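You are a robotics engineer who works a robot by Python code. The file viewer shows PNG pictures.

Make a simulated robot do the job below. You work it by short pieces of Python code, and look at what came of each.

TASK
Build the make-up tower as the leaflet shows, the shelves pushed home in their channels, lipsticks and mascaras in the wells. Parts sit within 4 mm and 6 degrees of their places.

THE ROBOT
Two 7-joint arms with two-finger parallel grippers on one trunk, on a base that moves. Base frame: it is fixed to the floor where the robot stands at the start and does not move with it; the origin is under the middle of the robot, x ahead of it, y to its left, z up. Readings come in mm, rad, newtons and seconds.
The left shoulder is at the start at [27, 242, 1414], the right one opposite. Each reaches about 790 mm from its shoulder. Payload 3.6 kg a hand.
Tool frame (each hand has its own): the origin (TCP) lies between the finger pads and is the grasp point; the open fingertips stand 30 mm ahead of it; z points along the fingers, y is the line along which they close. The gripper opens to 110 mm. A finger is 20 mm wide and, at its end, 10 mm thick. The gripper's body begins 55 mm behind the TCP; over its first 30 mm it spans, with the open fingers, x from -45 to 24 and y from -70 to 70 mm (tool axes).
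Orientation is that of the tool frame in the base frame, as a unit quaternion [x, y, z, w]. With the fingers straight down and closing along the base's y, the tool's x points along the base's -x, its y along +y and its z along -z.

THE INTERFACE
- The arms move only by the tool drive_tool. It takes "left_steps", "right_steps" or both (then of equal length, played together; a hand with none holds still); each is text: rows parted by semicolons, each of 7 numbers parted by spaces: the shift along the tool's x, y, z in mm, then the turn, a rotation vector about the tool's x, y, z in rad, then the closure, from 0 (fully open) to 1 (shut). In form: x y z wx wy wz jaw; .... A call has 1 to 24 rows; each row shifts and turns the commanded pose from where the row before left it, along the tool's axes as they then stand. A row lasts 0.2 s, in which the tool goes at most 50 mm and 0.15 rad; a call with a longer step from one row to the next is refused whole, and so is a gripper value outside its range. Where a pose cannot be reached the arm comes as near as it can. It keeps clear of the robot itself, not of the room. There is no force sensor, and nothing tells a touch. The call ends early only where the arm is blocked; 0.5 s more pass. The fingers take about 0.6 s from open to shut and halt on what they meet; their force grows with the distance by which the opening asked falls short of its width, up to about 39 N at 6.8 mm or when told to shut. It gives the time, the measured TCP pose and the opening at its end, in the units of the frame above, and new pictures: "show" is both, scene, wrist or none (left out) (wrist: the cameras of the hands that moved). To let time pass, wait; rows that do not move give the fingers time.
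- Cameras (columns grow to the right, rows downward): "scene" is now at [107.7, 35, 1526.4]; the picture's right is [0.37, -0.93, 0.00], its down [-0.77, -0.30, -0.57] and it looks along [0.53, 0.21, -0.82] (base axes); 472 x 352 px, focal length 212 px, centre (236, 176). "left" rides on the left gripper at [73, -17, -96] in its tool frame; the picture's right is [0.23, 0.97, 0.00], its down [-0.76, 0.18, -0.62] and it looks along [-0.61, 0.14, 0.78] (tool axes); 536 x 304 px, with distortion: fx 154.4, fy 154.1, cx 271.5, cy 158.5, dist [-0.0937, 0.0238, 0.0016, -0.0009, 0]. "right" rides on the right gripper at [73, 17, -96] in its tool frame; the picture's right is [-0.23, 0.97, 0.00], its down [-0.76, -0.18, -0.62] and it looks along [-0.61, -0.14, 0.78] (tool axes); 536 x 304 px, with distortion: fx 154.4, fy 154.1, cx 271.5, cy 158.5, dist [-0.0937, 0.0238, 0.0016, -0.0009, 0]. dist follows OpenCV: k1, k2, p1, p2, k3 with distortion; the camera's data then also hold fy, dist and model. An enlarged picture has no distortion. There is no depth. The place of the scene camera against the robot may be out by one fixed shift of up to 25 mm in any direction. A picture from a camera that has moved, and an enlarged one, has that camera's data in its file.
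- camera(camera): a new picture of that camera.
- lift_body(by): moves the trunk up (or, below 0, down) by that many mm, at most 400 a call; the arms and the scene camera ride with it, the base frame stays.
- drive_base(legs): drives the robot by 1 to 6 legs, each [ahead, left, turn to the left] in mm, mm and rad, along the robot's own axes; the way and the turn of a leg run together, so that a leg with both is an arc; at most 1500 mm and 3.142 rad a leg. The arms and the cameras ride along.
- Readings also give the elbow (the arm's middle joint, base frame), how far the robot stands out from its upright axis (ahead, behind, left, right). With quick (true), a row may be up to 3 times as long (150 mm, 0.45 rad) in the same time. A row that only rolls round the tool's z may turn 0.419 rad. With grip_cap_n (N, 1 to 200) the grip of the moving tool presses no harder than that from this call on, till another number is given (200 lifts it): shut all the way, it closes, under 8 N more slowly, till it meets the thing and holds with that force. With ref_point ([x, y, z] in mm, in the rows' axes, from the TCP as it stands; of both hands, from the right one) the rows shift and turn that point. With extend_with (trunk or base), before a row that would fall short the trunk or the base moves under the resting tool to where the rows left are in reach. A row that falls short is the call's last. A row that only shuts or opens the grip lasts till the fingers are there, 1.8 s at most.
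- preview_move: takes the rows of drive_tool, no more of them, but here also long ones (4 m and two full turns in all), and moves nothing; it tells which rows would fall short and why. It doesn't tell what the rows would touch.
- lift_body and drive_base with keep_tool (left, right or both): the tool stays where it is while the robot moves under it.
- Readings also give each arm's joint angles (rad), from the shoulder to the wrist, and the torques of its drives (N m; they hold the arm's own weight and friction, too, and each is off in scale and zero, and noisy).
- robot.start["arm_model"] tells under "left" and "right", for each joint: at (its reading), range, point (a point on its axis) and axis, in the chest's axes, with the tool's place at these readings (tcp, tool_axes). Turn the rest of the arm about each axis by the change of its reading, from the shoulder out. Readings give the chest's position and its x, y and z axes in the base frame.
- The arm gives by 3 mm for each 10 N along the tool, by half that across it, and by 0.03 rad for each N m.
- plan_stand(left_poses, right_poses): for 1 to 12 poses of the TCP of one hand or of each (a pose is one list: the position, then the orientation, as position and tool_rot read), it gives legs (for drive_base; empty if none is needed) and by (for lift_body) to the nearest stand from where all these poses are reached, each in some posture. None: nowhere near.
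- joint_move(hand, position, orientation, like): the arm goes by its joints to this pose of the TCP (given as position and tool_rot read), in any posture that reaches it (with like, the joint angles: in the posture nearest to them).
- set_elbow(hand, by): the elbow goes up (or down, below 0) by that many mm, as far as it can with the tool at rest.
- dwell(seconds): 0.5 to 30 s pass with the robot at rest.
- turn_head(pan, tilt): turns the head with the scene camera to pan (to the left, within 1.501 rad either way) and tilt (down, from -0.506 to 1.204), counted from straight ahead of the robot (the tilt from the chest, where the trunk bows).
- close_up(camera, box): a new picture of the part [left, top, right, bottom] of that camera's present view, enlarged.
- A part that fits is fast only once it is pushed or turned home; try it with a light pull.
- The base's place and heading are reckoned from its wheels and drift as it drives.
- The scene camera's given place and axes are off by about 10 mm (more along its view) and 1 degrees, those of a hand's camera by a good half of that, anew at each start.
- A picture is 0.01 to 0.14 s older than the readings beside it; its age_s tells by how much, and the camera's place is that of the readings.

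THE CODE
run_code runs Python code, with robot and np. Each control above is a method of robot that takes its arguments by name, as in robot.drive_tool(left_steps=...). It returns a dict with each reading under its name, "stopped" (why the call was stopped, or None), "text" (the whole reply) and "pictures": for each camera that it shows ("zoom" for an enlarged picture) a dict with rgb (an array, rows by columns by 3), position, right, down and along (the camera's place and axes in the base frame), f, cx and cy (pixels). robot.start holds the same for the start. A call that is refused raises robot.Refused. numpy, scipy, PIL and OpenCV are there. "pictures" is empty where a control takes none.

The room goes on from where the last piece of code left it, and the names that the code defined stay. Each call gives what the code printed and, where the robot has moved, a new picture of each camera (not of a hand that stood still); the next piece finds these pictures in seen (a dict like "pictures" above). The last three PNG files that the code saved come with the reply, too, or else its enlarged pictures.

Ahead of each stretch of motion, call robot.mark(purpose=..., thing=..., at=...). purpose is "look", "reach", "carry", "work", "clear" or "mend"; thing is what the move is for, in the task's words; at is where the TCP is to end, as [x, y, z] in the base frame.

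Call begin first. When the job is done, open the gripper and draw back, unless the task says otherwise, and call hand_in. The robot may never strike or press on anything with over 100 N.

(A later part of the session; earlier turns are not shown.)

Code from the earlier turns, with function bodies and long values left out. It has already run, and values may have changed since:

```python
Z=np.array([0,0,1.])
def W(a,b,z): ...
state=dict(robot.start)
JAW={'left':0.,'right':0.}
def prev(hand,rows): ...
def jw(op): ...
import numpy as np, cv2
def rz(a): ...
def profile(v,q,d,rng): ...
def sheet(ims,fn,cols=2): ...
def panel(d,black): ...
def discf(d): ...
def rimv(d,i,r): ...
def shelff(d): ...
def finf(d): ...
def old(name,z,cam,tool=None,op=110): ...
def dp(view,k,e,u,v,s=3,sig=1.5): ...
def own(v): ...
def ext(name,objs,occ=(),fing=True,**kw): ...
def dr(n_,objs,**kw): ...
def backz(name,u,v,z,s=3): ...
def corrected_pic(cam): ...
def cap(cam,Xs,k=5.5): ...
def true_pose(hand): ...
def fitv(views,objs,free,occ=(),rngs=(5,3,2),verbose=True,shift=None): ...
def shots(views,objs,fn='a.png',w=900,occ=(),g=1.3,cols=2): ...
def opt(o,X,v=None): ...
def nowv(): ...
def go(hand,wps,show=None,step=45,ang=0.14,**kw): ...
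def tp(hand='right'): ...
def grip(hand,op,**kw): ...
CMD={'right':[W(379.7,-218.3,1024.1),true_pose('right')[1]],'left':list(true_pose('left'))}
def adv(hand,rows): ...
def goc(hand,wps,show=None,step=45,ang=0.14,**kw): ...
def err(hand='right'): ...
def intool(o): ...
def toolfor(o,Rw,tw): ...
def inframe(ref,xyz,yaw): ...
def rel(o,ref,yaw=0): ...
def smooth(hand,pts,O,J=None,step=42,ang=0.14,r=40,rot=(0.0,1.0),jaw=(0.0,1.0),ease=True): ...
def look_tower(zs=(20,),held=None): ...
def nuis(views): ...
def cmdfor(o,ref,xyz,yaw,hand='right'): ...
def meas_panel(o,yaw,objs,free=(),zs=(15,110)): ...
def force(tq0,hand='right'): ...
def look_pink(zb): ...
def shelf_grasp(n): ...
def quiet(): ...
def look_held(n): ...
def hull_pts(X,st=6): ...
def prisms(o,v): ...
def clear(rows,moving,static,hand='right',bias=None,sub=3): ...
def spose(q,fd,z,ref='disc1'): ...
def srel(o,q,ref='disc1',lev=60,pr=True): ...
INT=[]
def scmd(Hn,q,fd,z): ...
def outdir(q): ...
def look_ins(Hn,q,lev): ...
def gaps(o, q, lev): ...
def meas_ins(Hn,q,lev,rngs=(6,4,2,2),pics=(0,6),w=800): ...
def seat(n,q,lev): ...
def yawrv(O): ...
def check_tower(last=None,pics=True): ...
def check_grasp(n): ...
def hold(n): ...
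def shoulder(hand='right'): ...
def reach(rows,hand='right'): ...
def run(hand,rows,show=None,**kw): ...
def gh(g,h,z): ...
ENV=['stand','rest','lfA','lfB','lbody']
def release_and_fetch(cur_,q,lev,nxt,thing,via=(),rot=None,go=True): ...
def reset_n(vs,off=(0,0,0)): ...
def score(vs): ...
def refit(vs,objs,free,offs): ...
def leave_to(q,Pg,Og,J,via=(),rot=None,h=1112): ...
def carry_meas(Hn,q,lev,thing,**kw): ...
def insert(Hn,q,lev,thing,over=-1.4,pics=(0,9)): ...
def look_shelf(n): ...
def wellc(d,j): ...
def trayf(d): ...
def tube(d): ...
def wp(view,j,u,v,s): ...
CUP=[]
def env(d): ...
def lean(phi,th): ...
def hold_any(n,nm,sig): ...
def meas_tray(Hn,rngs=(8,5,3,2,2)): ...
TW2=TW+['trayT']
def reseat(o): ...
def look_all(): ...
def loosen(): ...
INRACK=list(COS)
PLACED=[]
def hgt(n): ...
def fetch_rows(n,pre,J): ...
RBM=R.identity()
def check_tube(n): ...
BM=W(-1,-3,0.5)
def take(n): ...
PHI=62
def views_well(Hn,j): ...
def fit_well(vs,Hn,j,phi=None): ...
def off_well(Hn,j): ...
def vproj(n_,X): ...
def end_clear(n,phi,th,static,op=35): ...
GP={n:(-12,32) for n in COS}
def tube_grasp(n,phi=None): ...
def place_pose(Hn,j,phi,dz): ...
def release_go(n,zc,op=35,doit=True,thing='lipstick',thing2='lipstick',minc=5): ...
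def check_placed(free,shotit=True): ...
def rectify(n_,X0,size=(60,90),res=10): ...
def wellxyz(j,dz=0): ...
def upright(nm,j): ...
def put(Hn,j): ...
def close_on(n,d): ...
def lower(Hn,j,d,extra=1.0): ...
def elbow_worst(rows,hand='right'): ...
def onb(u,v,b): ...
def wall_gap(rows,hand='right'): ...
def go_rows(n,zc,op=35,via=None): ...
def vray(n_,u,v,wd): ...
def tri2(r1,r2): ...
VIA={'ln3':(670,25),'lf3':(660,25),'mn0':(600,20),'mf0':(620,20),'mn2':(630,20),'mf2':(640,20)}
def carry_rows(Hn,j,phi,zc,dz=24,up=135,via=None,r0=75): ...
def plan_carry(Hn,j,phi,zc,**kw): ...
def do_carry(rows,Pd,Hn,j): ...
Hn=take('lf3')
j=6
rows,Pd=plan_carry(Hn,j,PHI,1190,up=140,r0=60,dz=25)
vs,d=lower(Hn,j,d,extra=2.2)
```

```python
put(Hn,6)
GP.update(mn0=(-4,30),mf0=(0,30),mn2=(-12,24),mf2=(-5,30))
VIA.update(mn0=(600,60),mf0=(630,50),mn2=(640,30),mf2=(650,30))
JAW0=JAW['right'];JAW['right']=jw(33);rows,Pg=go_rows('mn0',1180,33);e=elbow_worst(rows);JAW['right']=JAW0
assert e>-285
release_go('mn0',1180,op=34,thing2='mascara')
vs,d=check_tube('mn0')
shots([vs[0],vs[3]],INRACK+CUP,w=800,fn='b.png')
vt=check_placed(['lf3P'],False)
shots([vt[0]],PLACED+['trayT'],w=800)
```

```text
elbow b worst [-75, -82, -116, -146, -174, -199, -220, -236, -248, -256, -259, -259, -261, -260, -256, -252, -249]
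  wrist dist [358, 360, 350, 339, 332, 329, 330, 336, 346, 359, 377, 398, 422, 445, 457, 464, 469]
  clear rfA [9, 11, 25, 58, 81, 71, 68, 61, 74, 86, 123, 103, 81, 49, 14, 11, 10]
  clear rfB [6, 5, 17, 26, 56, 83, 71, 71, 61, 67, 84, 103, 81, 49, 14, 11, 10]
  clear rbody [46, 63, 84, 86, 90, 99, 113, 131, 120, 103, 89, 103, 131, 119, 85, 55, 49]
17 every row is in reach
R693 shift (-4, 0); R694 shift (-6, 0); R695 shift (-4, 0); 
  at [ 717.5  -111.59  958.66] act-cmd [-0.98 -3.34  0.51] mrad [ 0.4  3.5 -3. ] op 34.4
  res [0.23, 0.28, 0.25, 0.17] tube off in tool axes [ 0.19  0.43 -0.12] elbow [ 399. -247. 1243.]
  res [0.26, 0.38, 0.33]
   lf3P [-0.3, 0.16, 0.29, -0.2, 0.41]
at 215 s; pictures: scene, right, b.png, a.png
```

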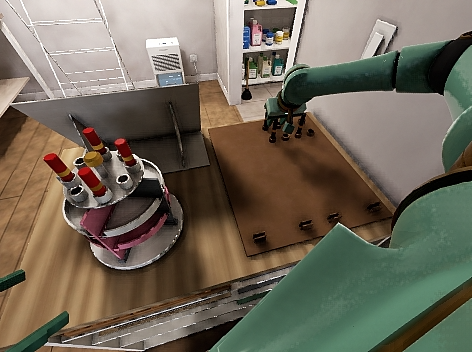

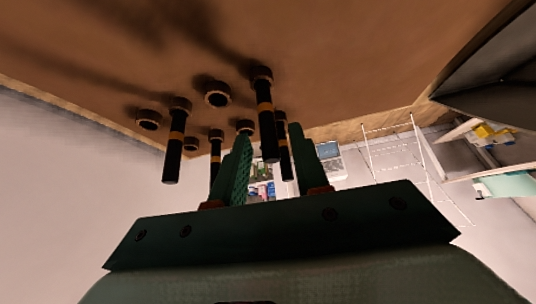

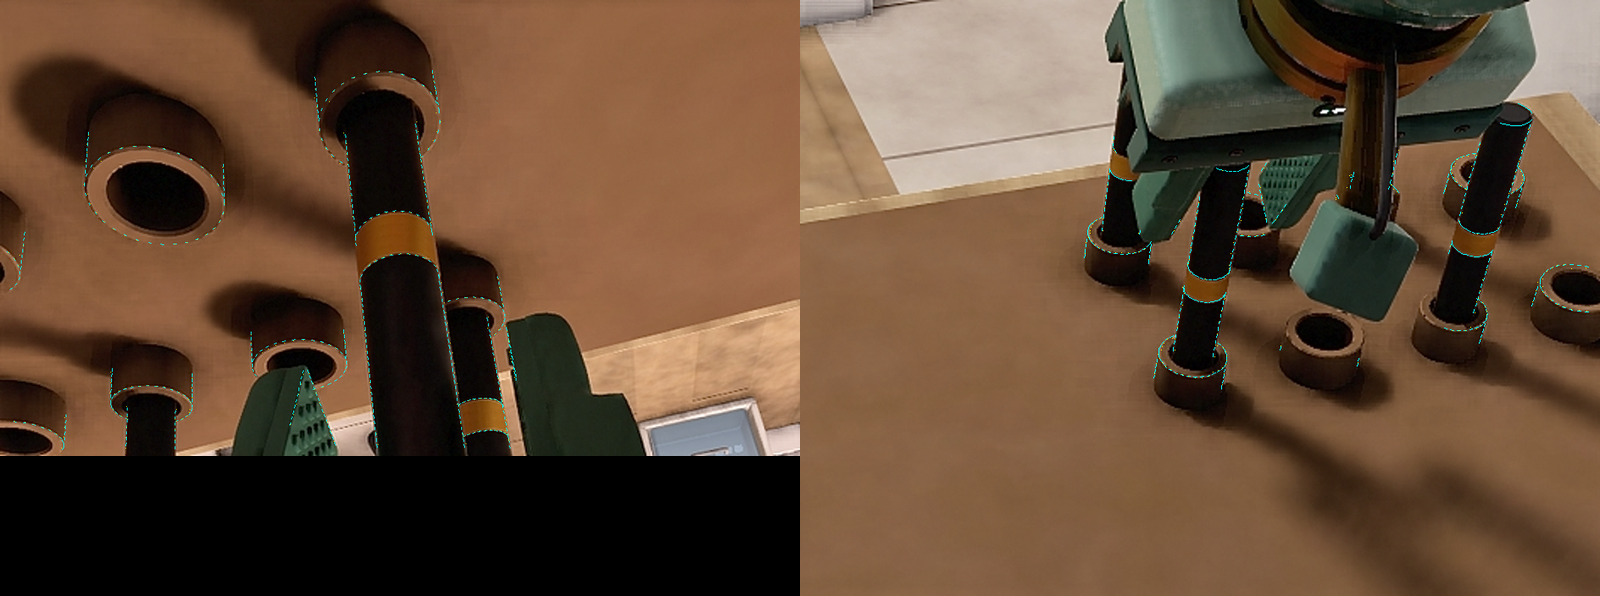

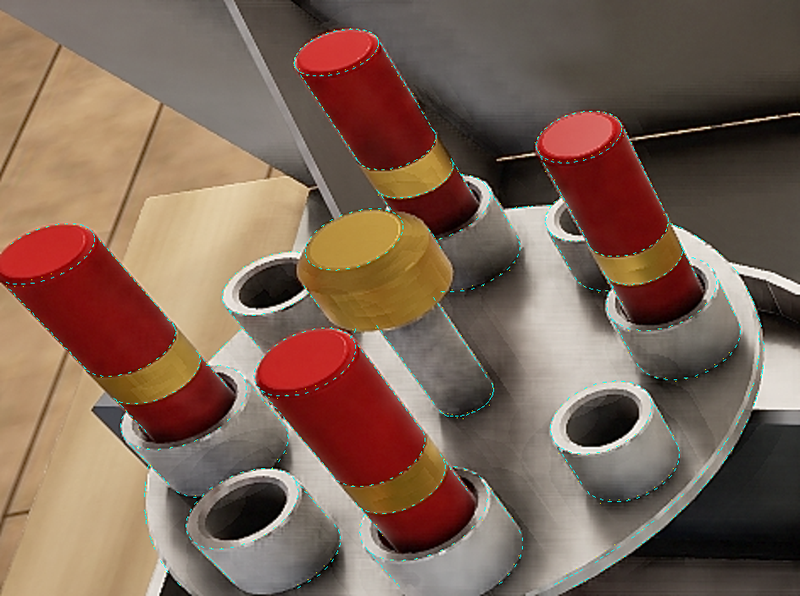

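```python
vs,d=close_on('mn0',d)
Hn=take('mn0');j=1
BT=W(-1.3,-2.8,0)
rows,Pd=plan_carry(Hn,j,PHI,1250,up=120,r0=75,dz=25)
shots([vs[0],vs[3]],INRACK+CUP+[Hn],w=700)
```

```text
R700 shift (-5, 1); R701 shift (-6, 1); R702 shift (-5, 1); 
  at [ 717.59 -111.2   959.09] act-cmd [-0.88 -2.95  0.93] mrad [ 0.8  3.8 -2.5] op 13.5
  res [0.22, 0.28, 0.22, 0.2] tube off in tool axes [-0.15  0.18  0.55] elbow [ 401. -246. 1243.]
   [('rx', -0.38), ('ry', -0.13)]
  wrist dist [463, 456, 445, 430, 414, 397, 384, 374, 368, 366, 368, 374, 383, 396, 413, 430, 449, 460, 455, 451]
  elbow b worst [-252, -257, -261, -263, -265, -265, -262, -256, -245, -229, -208, -184, -155, -124, -91, -55, -15, 16, 20, 20]
  hand-wall gap [177, 177, 183, 197, 214, 233, 253, 276, 301]
  clear mn0H [6, 30, 61, 67, 81, 105, 133, 111, 78, 62, 69, 82, 92, 73, 42, 24, 24, 11, 18, 8]
  clear rfA [40, 40, 55, 77, 110, 140, 129, 95, 98, 105, 124, 122, 116, 87, 73, 69, 78, 55, 32, 22]
  clear rfB [40, 40, 55, 78, 110, 138, 105, 90, 88, 111, 128, 122, 100, 84, 73, 69, 74, 55, 32, 19]
  clear rbody [56, 70, 102, 141, 140, 111, 114, 138, 157, 175, 159, 155, 159, 147, 144, 144, 129, 104, 81, 69]
20 every row is in reach
at 215 s; pictures: scene, right, a.png
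```

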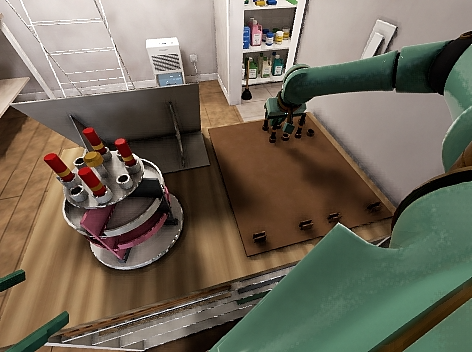

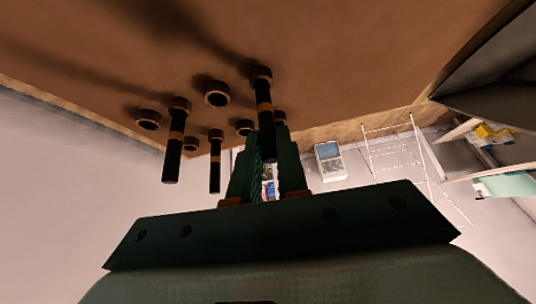

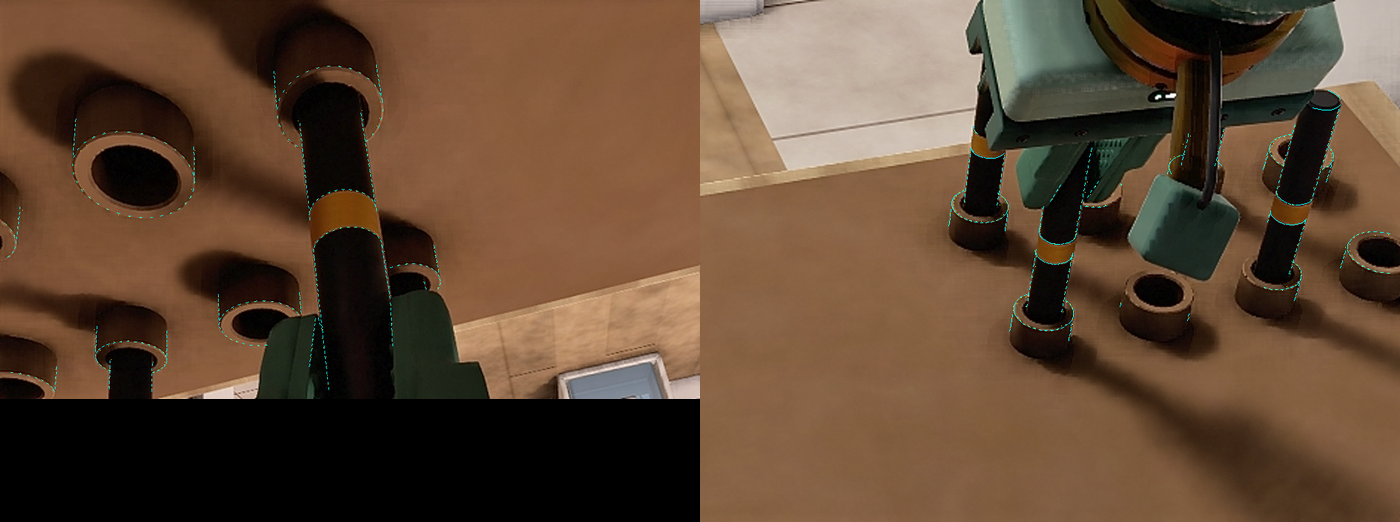

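```python
def carry_rows(Hn,j,phi,zc,dz=24,up=135,via=None,r0=75,r2=32):
    p,o=CMD['right'];Pd,Od=place_pose(Hn,j,phi,dz);Pd=Pd-BT;via=via or VIA[Hn[:-1]]
    top=Pd.copy();top[2]=zc
    return smooth('right',[p+Z*up,W(via[0],via[1],zc-15),top,Pd],Od,None,r=[r0,130,r2],rot=(0.14,0.75)),Pd
def plan_carry(Hn,j,phi,zc,**kw):
    global RES
    rows,Pd=carry_rows(Hn,j,phi,zc,**kw);reach(rows);e=elbow_worst(rows)
    RES=clear(rows,[Hn,'rfA','rfB','rbody'],TW2+INT+INRACK+PLACED+ENV,bias=BT);t=prev('right',rows);print(len(rows),t)
    RES['ok']=np.array([0,99*('every row' in t and e>-288),0]);return rows,Pd
rows,Pd=plan_carry(Hn,j,PHI,1265,up=120,r0=75,dz=25)
assert min(v[1:-1].min() for v in RES.values())>=16
vs,d=do_carry(rows,Pd,Hn,j)
```

```text
wrist dist [464, 456, 445, 432, 417, 400, 387, 377, 371, 369, 370, 375, 384, 396, 411, 427, 444, 463, 462, 454, 451]
  elbow b worst [-252, -257, -260, -264, -266, -266, -264, -259, -249, -235, -217, -194, -167, -138, -106, -71, -33, 5, 20, 20, 20]
  clear mn0H [6, 29, 60, 66, 80, 101, 129, 117, 86, 62, 66, 80, 93, 82, 53, 35, 35, 36, 19, 17, 8]
  clear rfA [40, 39, 55, 75, 107, 136, 131, 99, 95, 100, 121, 127, 118, 99, 88, 77, 77, 83, 53, 31, 22]
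  clear rfB [40, 39, 54, 75, 107, 136, 108, 88, 90, 106, 128, 127, 111, 96, 88, 77, 77, 83, 53, 32, 19]
  clear rbody [56, 69, 100, 138, 142, 112, 116, 134, 154, 171, 167, 159, 163, 157, 152, 153, 147, 131, 103, 81, 69]
21 every row is in reach
  res [0.5, 0.35, 0.32, 0.45, 0.28]
  at [ 522.2   390.4  1181.74] act-cmd [-2.75 -2.36 -0.53] mrad [ 2.4  3.4 -2.1] op 13.4
  bottom-wellfloor (a,b,z) [-1.88  1.13 24.5 ] tilt deg (a,b) [ 0.17 -0.61] in hand [0.34, 0.32, 0.02, 0.08, -0.54]
at 220 s; pictures: scene, right, a.png
```

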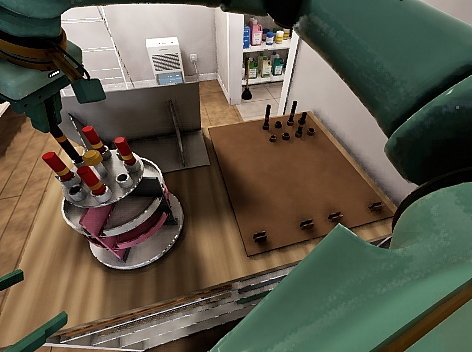

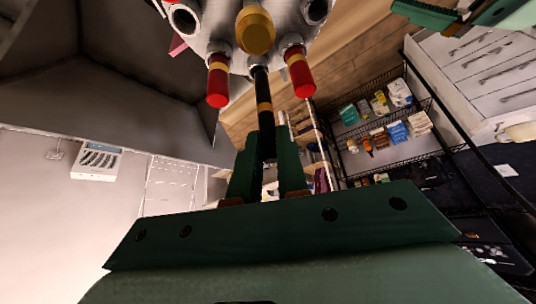

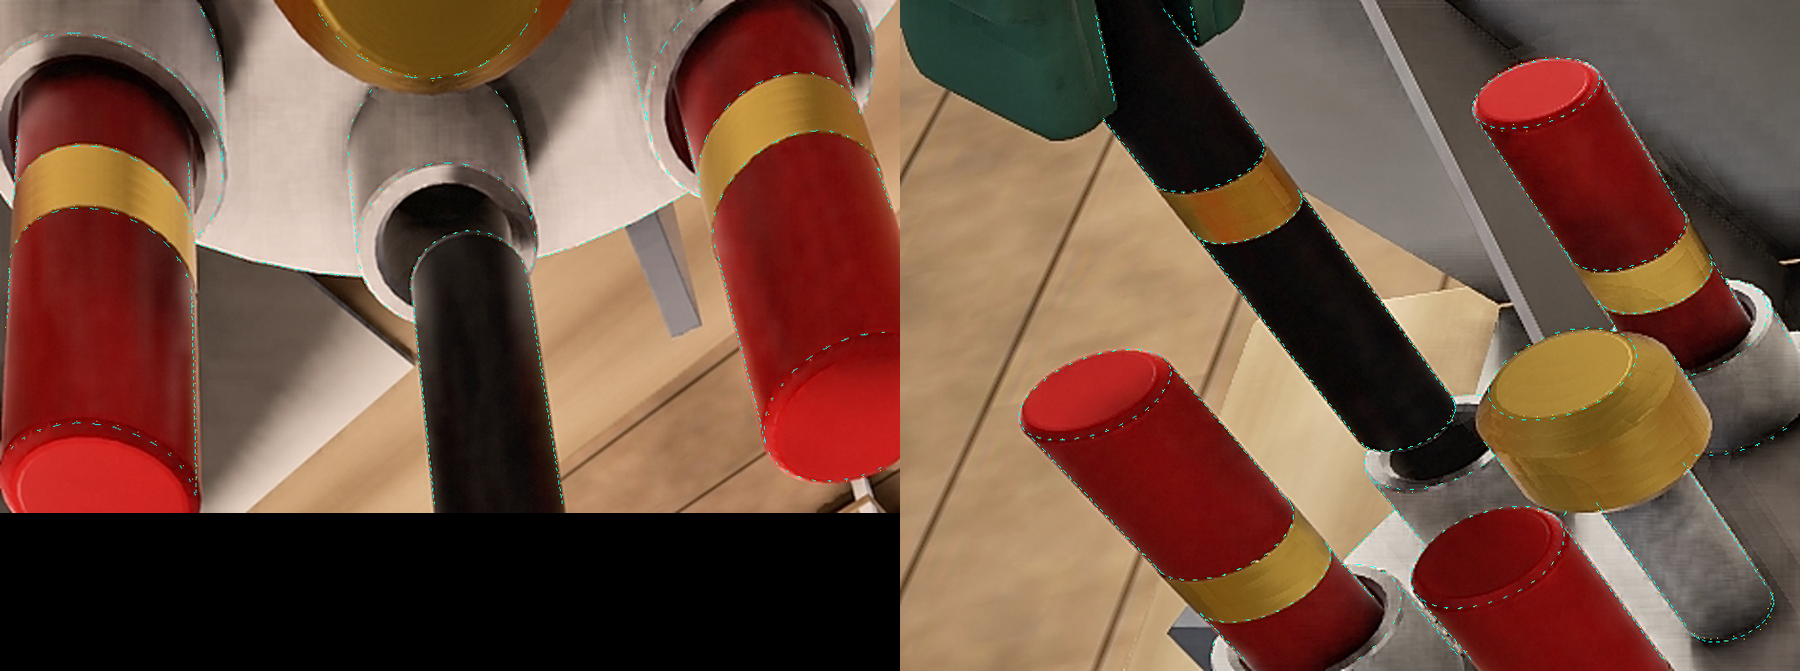

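```python
def mouth_then_lower(Hn,j,d,extra=2.2):
    if np.hypot(d[0],d[1])>1.3:
        p,o=CMD['right'];goc('right',[(p+W(-d[0],-d[1],-(d[2]-19.0)),o,None)])
        vs=views_well(Hn,j);d,ax=fit_well(vs,Hn,j)
        if np.hypot(d[0],d[1])>1.3:
            shots([vs[0],vs[3]],['trayT',Hn]+PLACED,w=900,occ=['blackT','pinkT']);print('not lowered');return vs,d
        tq0=np.array(state['right_joint torques']);p,o=CMD['right']
        goc('right',[(p+W(-d[0]*.7,-d[1]*.7,-d[2]-1.5),o,None,8)]);force(tq0)
        vs=views_well(Hn,j);d,ax=fit_well(vs,Hn,j)
        shots([vs[0],vs[3]],['trayT',Hn]+PLACED,w=900,occ=['blackT','pinkT']);return vs,d
    return lower(Hn,j,d,extra)
vs,d=mouth_then_lower(Hn,j,d)
```

```text
res [0.51, 0.36, 0.32, 0.42, 0.26]
  at [ 524.12  388.36 1176.86] act-cmd [-2.71 -3.27  0.09] mrad [2.2 4.1 5.5] op 13.4
  bottom-wellfloor (a,b,z) [-0.01 -0.81 19.28] tilt deg (a,b) [ 0.45 -0.34] in hand [0.46, 0.28, -0.32, 0.18, -0.21]
  hand pushes (a,b,z) N [-0.8 -0.9 -3.7] Nm [ 0.29 -0.08 -0.04]
  res [0.53, 0.38, 0.34, 0.37, 0.25]
  at [ 524.56  388.33 1158.09] act-cmd [-2.28 -3.87  2.09] mrad [3.5 3.4 6.3] op 13.4
  bottom-wellfloor (a,b,z) [ 0.89 -0.29  0.67] tilt deg (a,b) [-0.12 -0.95] in hand [0.99, 0.08, -0.17, -0.09, -0.91]
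at 222 s; pictures: scene, right, a.png
```

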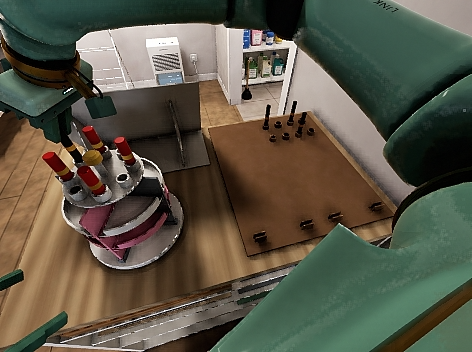

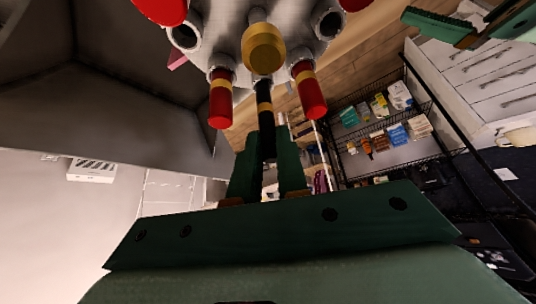

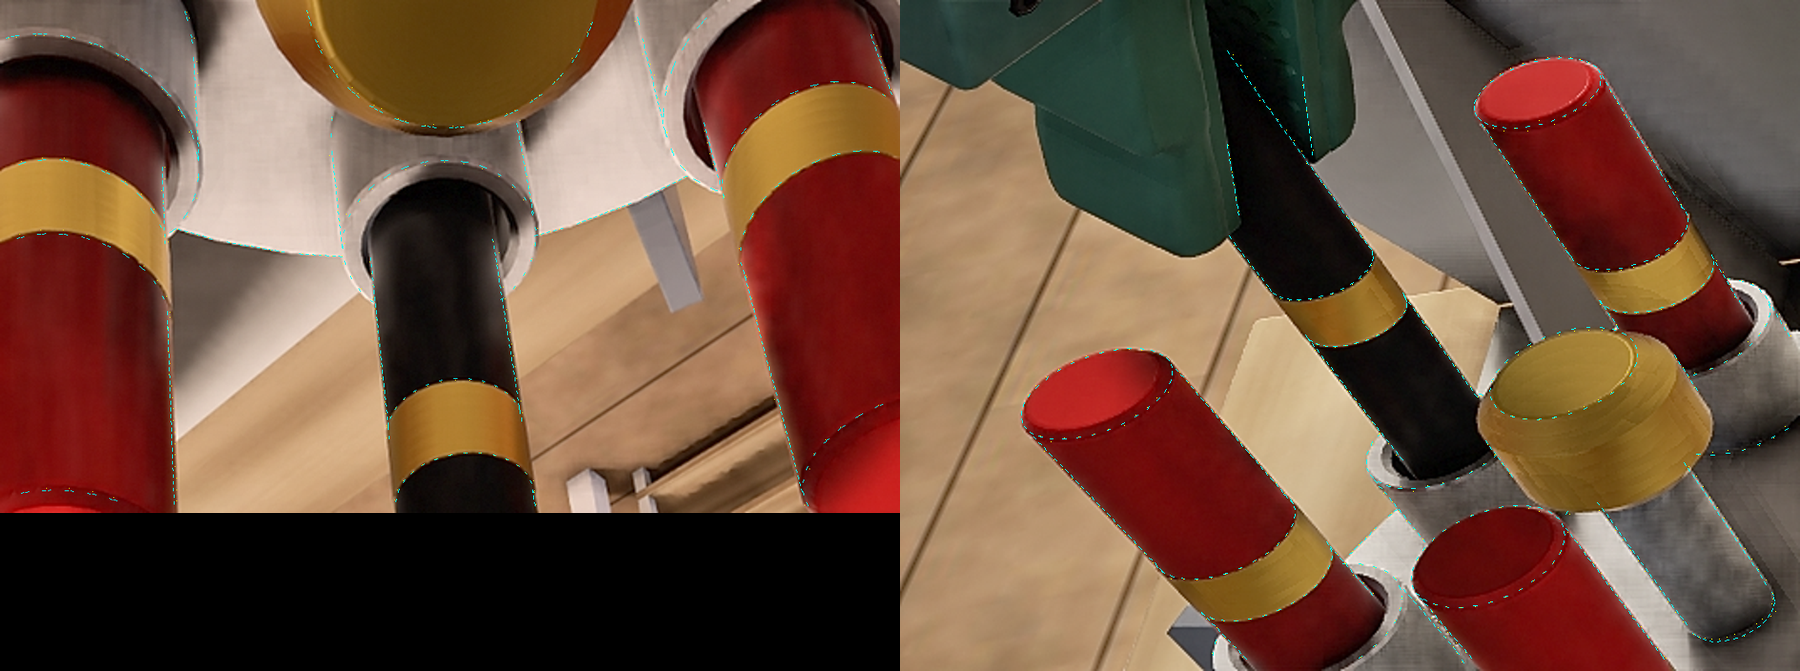

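```python
def go_rows(n,zc,op=35,via=None):
    p,o=CMD['right'];Pg,Og=tube_grasp(n);via=via or VIA[n]
    return smooth('right',[np.r_[p[:2],zc],W(*via,zc-40),Pg+Z*85-BM,Pg+Z*30-BM,Pg-BM],RBM*Og,jw(op),r=[26,150,50,14],rot=(0.12,0.75)),Pg
def next_tube(Hn,j,n,zc=1220):
    nm=put(Hn,j)
    JAW0=JAW['right'];JAW['right']=jw(33);rows,Pg=go_rows(n,zc,33);e=elbow_worst(rows);JAW['right']=JAW0
    assert e>-285
    release_go(n,zc,op=34,thing='mascara',thing2='mascara')
    vs,d=check_tube(n)
    shots([vs[0],vs[3]],INRACK+CUP,w=700,fn='b.png')
    vt=check_placed([nm],False)
    shots([vt[0]],PLACED+['trayT'],w=700);return vs,d
vs,d=next_tube(Hn,1,'mf0')
```

```text
elbow b worst [19, 17, -17, -50, -83, -115, -144, -171, -194, -213, -227, -235, -238, -236, -232, -226, -216, -207, -201, -197]
  wrist dist [452, 458, 443, 423, 406, 391, 380, 372, 370, 373, 381, 394, 412, 435, 460, 488, 516, 530, 536, 540]
  clear rfA [12, 13, 25, 51, 53, 79, 78, 71, 72, 59, 56, 80, 117, 123, 102, 81, 50, 14, 11, 10]
  clear rfB [7, 8, 23, 32, 38, 40, 66, 81, 72, 65, 47, 44, 73, 106, 102, 81, 50, 14, 11, 10]
  clear rbody [49, 66, 88, 94, 98, 106, 109, 105, 117, 132, 118, 101, 82, 86, 113, 131, 98, 62, 40, 39]
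20 every row is in reach
R719 shift (-2, 0); R720 shift (-2, -1); R721 shift (-2, -1); 
  at [ 791.01 -111.81  957.92] act-cmd [-2.47 -3.4  -0.23] mrad [-3.6 -2.2  2.5] op 34.4
  res [0.27, 0.3, 0.34, 0.14] tube off in tool axes [-1.17  0.52 -0.14] elbow [ 438. -197. 1230.]
  res [0.28, 0.38, 0.34]
   mn0P [0.33, -0.53, 0.64, 0.24, -0.23]
at 227 s; pictures: scene, right, b.png, a.png
```

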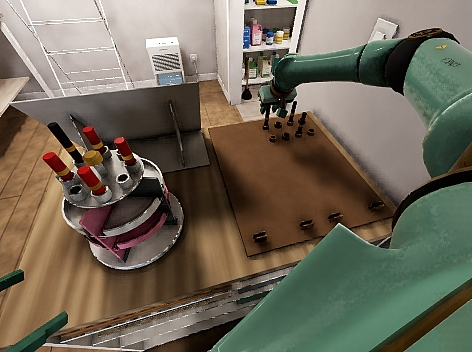

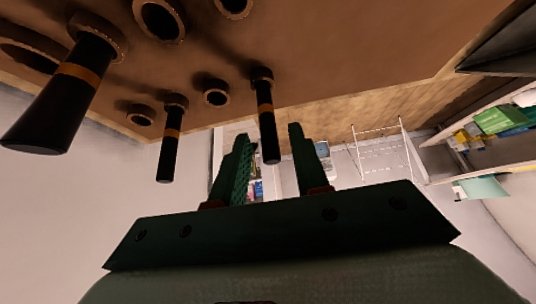

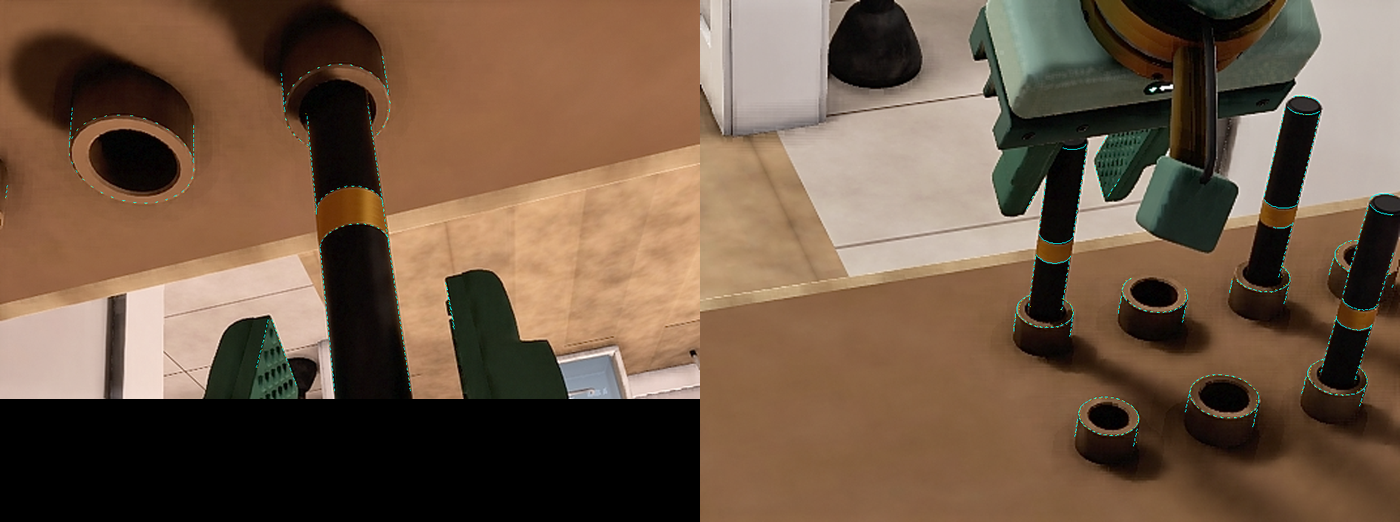

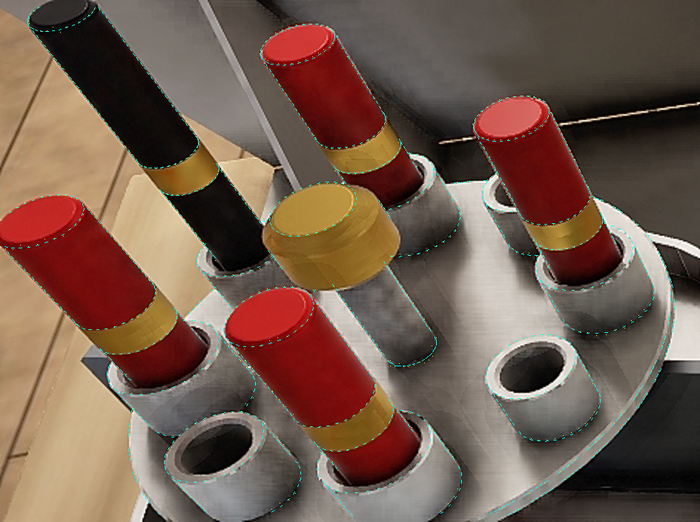

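```python
vs,d=close_on('mf0',d)
Hn=take('mf0');j=3
BT=W(-1.6,-2.8,0)
rows,Pd=plan_carry(Hn,j,58,1265,up=120,r0=75,dz=25)
assert min(v[1:-1].min() for v in RES.values())>=15 and 12.5<state['right_opening']<14.6
vs,d=do_carry(rows,Pd,Hn,j)
```

```text
R726 shift (-1, 0); R727 shift (-1, 0); R728 shift (-1, 0); 
  at [ 790.92 -112.11  957.6 ] act-cmd [-2.57 -3.7  -0.56] mrad [-3.4 -2.   2.4] op 13.5
  res [0.24, 0.37, 0.3, 0.17] tube off in tool axes [-1.66  0.19 -0.24] elbow [ 438. -199. 1229.]
   [('rx', 0.04), ('ry', -0.15)]
  wrist dist [535, 528, 518, 502, 481, 459, 439, 422, 407, 394, 384, 377, 372, 371, 374, 380, 388, 399, 413, 409, 400, 396]
  elbow b worst [-202, -208, -215, -224, -232, -239, -242, -243, -240, -233, -222, -206, -187, -164, -137, -108, -73, -37, 1, 20, 24, 25]
  clear mf0H [8, 31, 66, 99, 115, 138, 150, 126, 99, 69, 55, 69, 88, 101, 65, 35, 35, 37, 38, 21, 18, 8]
  clear rfA [74, 74, 75, 86, 97, 115, 140, 118, 94, 90, 104, 126, 129, 116, 101, 96, 84, 76, 76, 51, 38, 28]
  clear rfB [76, 99, 105, 112, 125, 143, 122, 95, 85, 85, 111, 130, 129, 101, 100, 96, 81, 76, 76, 60, 42, 30]
  clear rbody [39, 49, 77, 114, 146, 122, 106, 112, 134, 152, 165, 163, 161, 164, 155, 150, 145, 142, 142, 110, 86, 75]
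22 every row is in reach
  res [0.34, 0.29, 0.32, 0.35, 0.25]
  at [ 445.43  380.79 1182.5 ] act-cmd [-2.57 -3.42  1.53] mrad [2.7 1.4 1.9] op 13.4
  bottom-wellfloor (a,b,z) [-0.49 -0.24 26.95] tilt deg (a,b) [-0.67 -0.65] in hand [0.38, -0.45, 0.41, -0.46, -0.93]
at 232 s; pictures: scene, right, a.png
```

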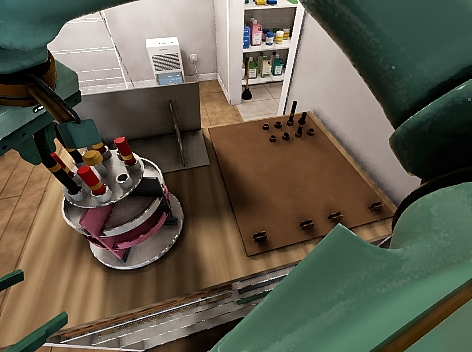

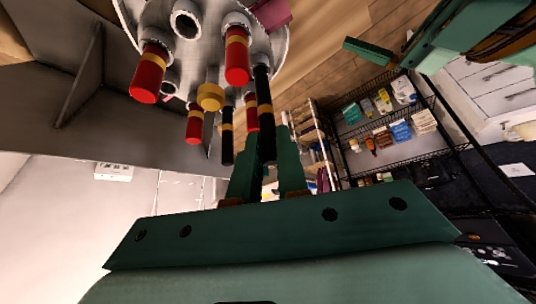

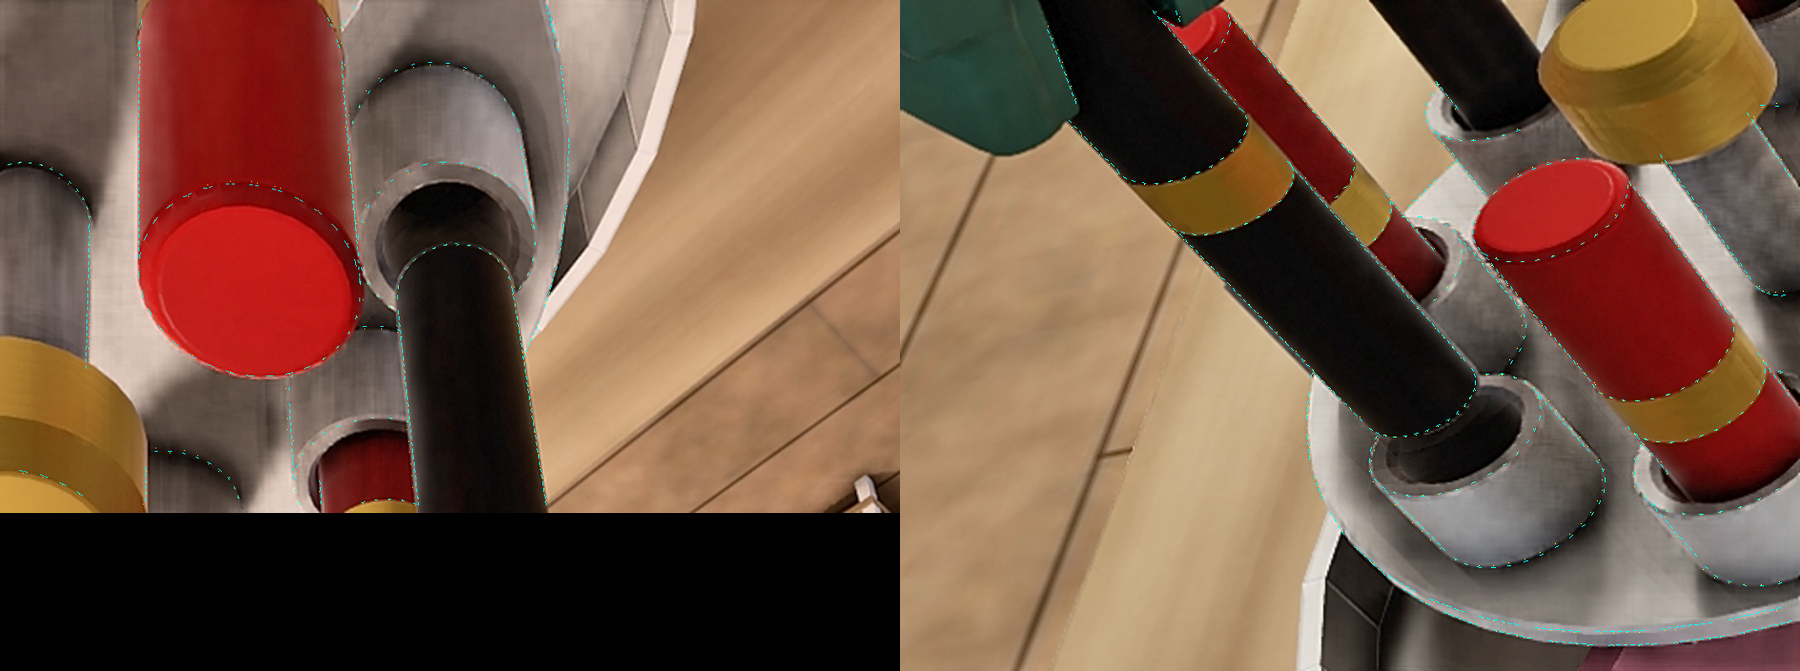

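```python
vs,d=lower(Hn,j,np.r_[d[:2]*0.6,d[2]],extra=1.0)
```

```text
hand pushes (a,b,z) N [-0.9 -0.8 -7.4] Nm [-0.02 -0.35 -0.28]
  res [0.44, 0.32, 0.31, 0.32, 0.23]
  at [ 445.35  380.74 1156.23] act-cmd [-2.94 -3.62  3.22] mrad [ 7.8 -2.7  2.5] op 13.4
  bottom-wellfloor (a,b,z) [-0.1   0.43  0.46] tilt deg (a,b) [-0.74 -0.84] in hand [0.6, -0.4, 0.11, -0.38, -0.74]
at 234 s; pictures: scene, right, a.png
```

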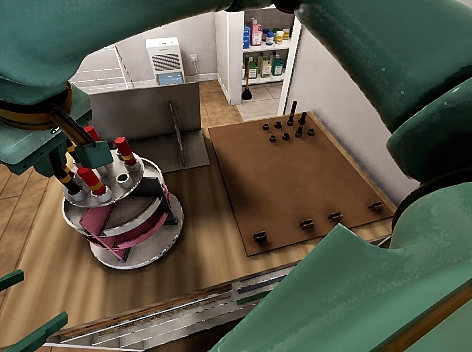

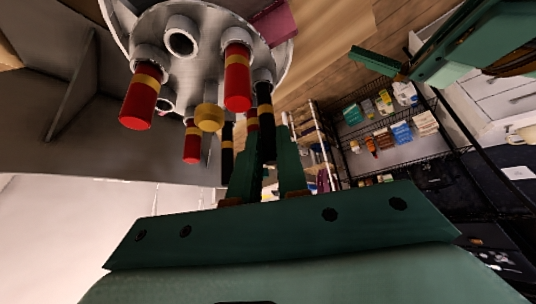

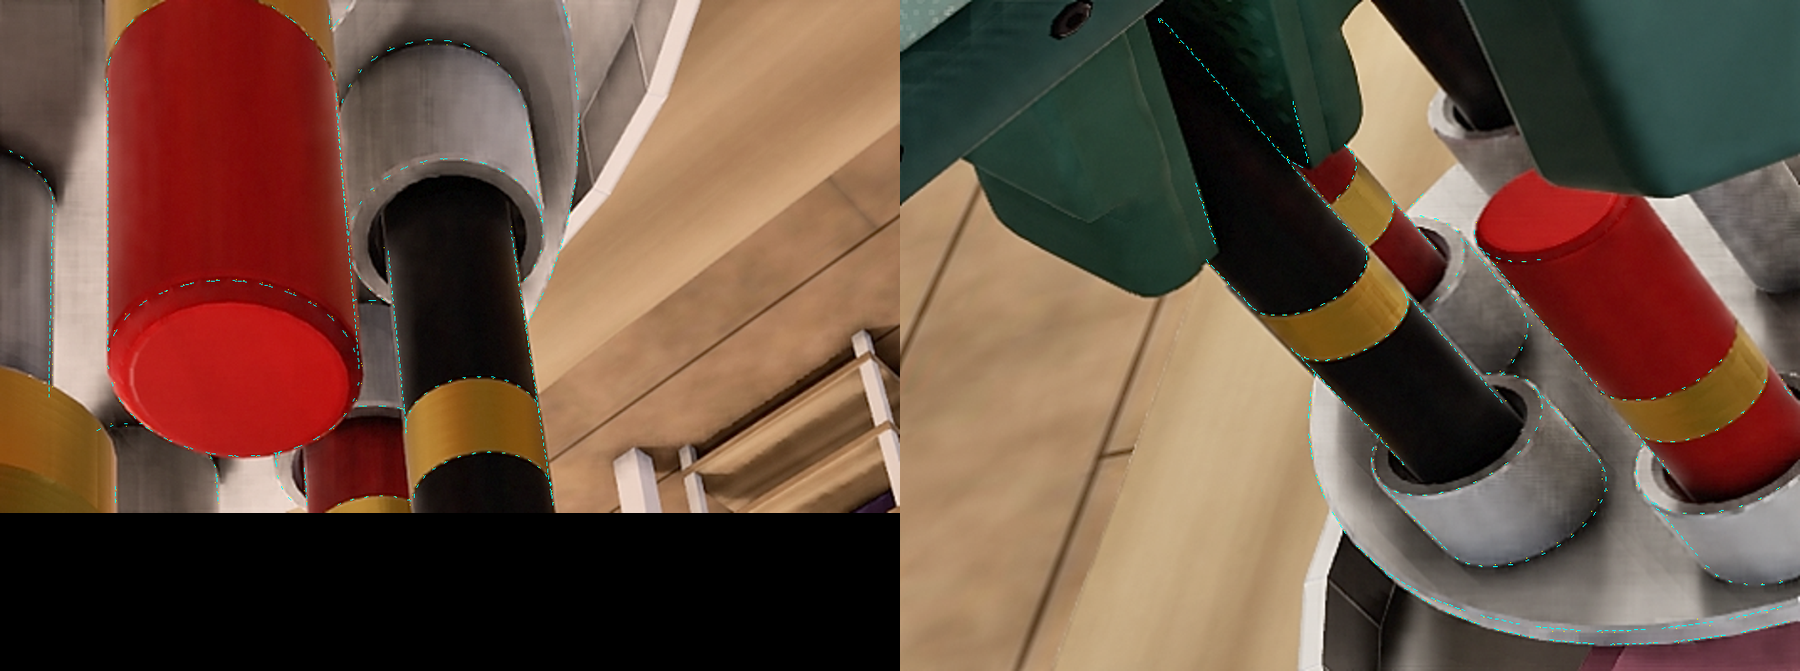

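```python
BM=W(-1.2,-3.0,0)
vs,d=next_tube(Hn,3,'mn2')
```

```text
elbow b worst [26, 22, -11, -44, -75, -105, -133, -159, -181, -201, -218, -233, -244, -253, -260, -264, -270, -273, -273, -270, -266, -263]
  wrist dist [395, 402, 392, 377, 365, 357, 353, 351, 354, 359, 366, 375, 386, 399, 413, 429, 447, 467, 488, 499, 505, 509]
  clear rfA [11, 12, 22, 41, 42, 46, 77, 88, 86, 81, 71, 68, 110, 155, 135, 117, 98, 79, 51, 15, 11, 10]
  clear rfB [9, 9, 19, 29, 42, 46, 46, 69, 86, 81, 71, 58, 71, 107, 146, 122, 98, 79, 51, 15, 11, 10]
  clear rbody [50, 62, 88, 93, 92, 97, 112, 109, 108, 126, 143, 130, 114, 104, 120, 147, 162, 128, 98, 87, 60, 44]
22 every row is in reach
R740 shift (-4, -1); R741 shift (-4, 0); R742 shift (-4, 0); 
  at [ 720.69 -213.91  959.29] act-cmd [-0.36 -2.67 -0.17] mrad [ 5.9 -4.   2.4] op 34.4
  res [0.24, 0.28, 0.32, 0.17] tube off in tool axes [ 1.21 -0.46 -0.7 ] elbow [ 387. -258. 1251.]
  res [0.26, 0.31, 0.33]
   mf0P [-0.25, 0.09, 0.09, 0.15, -0.2]
at 239 s; pictures: scene, right, b.png, a.png
```

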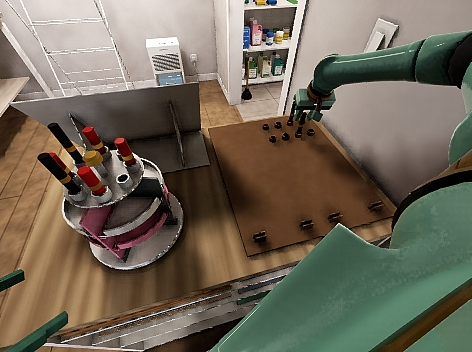

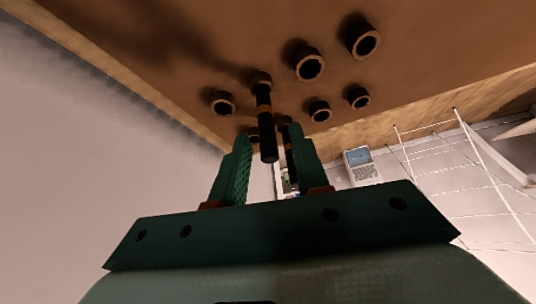

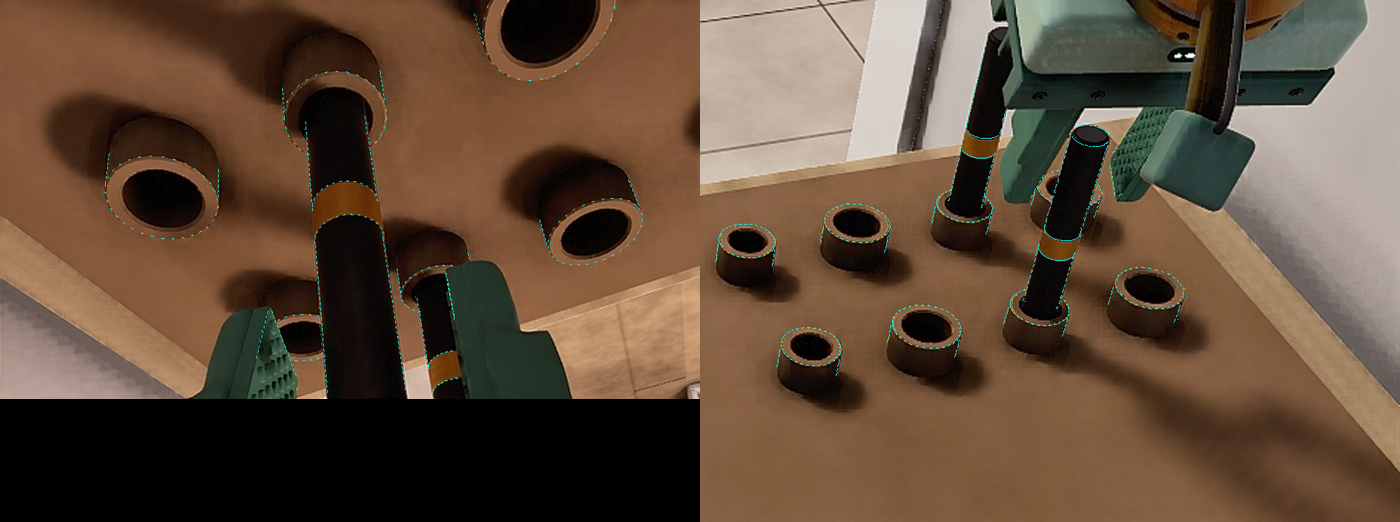

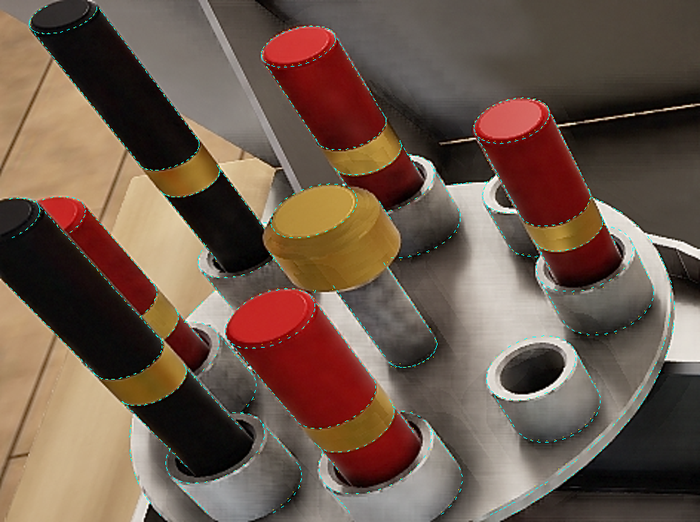

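```python
vs,d=close_on('mn2',d)
Hn=take('mn2');j=7
BT=W(-2.0,-2.8,0)
rows,Pd=plan_carry(Hn,j,70,1228,up=105,r0=70,dz=25,via=(660,30))
assert min(v[1:-1].min() for v in RES.values())>=14 and 12.5<state['right_opening']<14.6
vs,d=do_carry(rows,Pd,Hn,j)
```

```text
R747 shift (-1, 0); R748 shift (-1, 0); R749 shift (-1, 0); 
  at [ 720.63 -214.17  959.47] act-cmd [-0.42 -2.93  0.01] mrad [ 6.1 -3.   2.1] op 13.6
  res [0.23, 0.31, 0.21, 0.19] tube off in tool axes [ 0.84  0.2  -0.34] elbow [ 387. -258. 1251.]
   [('rx', -0.27), ('ry', -0.52)]
  wrist dist [505, 498, 487, 473, 459, 447, 439, 433, 428, 425, 423, 423, 425, 428, 428, 432, 439, 437, 433]
  elbow b worst [-266, -270, -273, -274, -273, -269, -263, -254, -243, -229, -213, -194, -172, -147, -119, -88, -54, -41, -41]
  clear mn2H [7, 31, 63, 69, 85, 111, 142, 161, 123, 86, 48, 46, 58, 70, 70, 50, 26, 18, 8]
  clear rfA [41, 40, 58, 76, 103, 126, 147, 131, 91, 79, 75, 84, 77, 83, 93, 67, 53, 34, 29]
  clear rfB [41, 40, 55, 76, 103, 128, 151, 110, 75, 76, 79, 84, 82, 92, 75, 65, 53, 34, 26]
  clear rbody [72, 88, 92, 107, 134, 162, 130, 124, 126, 128, 132, 136, 138, 137, 132, 125, 111, 89, 77]
19 every row is in reach
  res [0.45, 0.35, 0.33, 0.4, 0.28]
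  at [ 532.29  314.68 1183.26] act-cmd [-3.65 -4.26  0.53] mrad [-0.6 -2.9  5. ] op 13.5
  bottom-wellfloor (a,b,z) [-1.75 -1.42 25.04] tilt deg (a,b) [0.39 0.49] in hand [0.02, 0.44, -0.49, 0.37, 0.46]
at 244 s; pictures: scene, right, a.png
```

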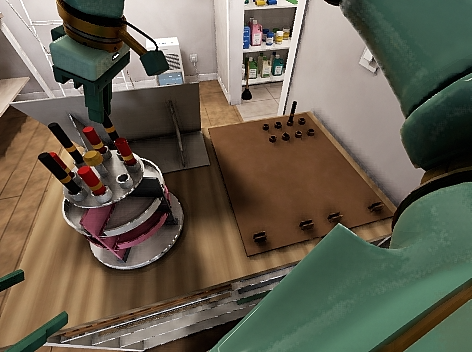

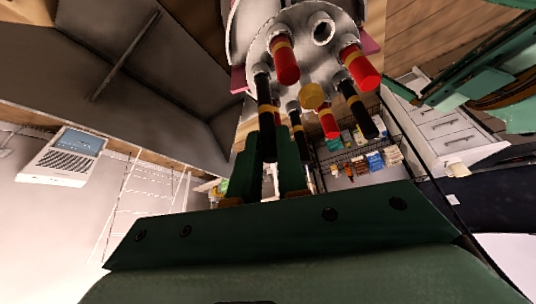

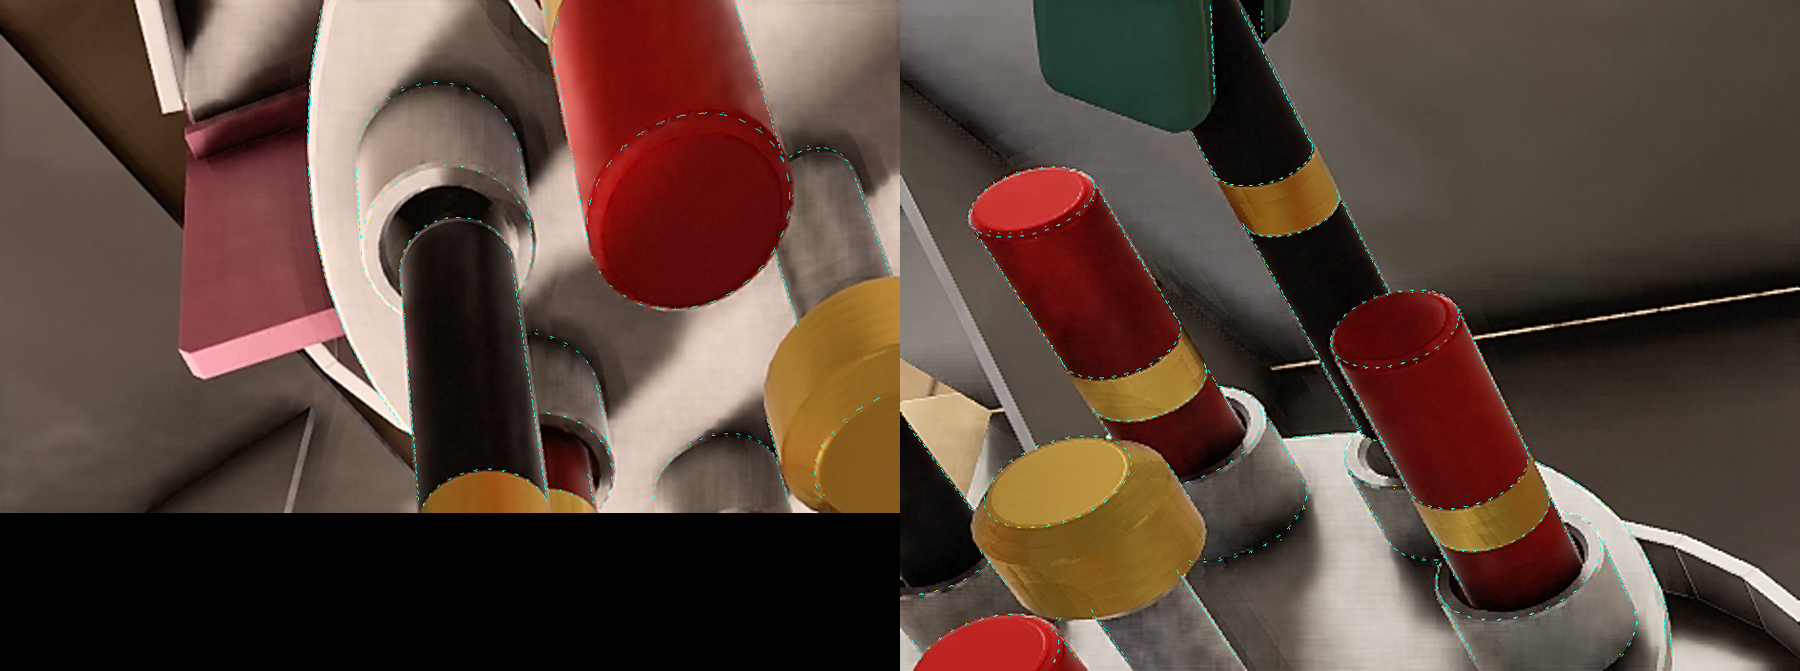

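```python
vs,d=mouth_then_lower(Hn,j,d)
```

```text
res [0.44, 0.36, 0.32, 0.37, 0.27]
  at [ 534.63  315.66 1178.13] act-cmd [-3.04 -4.7   1.44] mrad [-0.5 -1.2  5.1] op 13.5
  bottom-wellfloor (a,b,z) [ 0.38 -0.4  19.86] tilt deg (a,b) [0.56 0.5 ] in hand [0.04, 0.49, -0.53, 0.43, 0.49]
  hand pushes (a,b,z) N [-1.8 -3.1 -3.1] Nm [ 0.52 -0.38 -0.1 ]
  res [0.42, 0.31, 0.33, 0.41, 0.27]
  at [ 534.03  316.71 1159.4 ] act-cmd [-3.38 -3.92  4.07] mrad [-0.6 -3.2  2. ] op 13.5
  bottom-wellfloor (a,b,z) [0.18 0.79 1.3 ] tilt deg (a,b) [0.23 0.16] in hand [0.21, 0.33, -0.36, 0.27, 0.12]
at 245 s; pictures: scene, right, a.png
```

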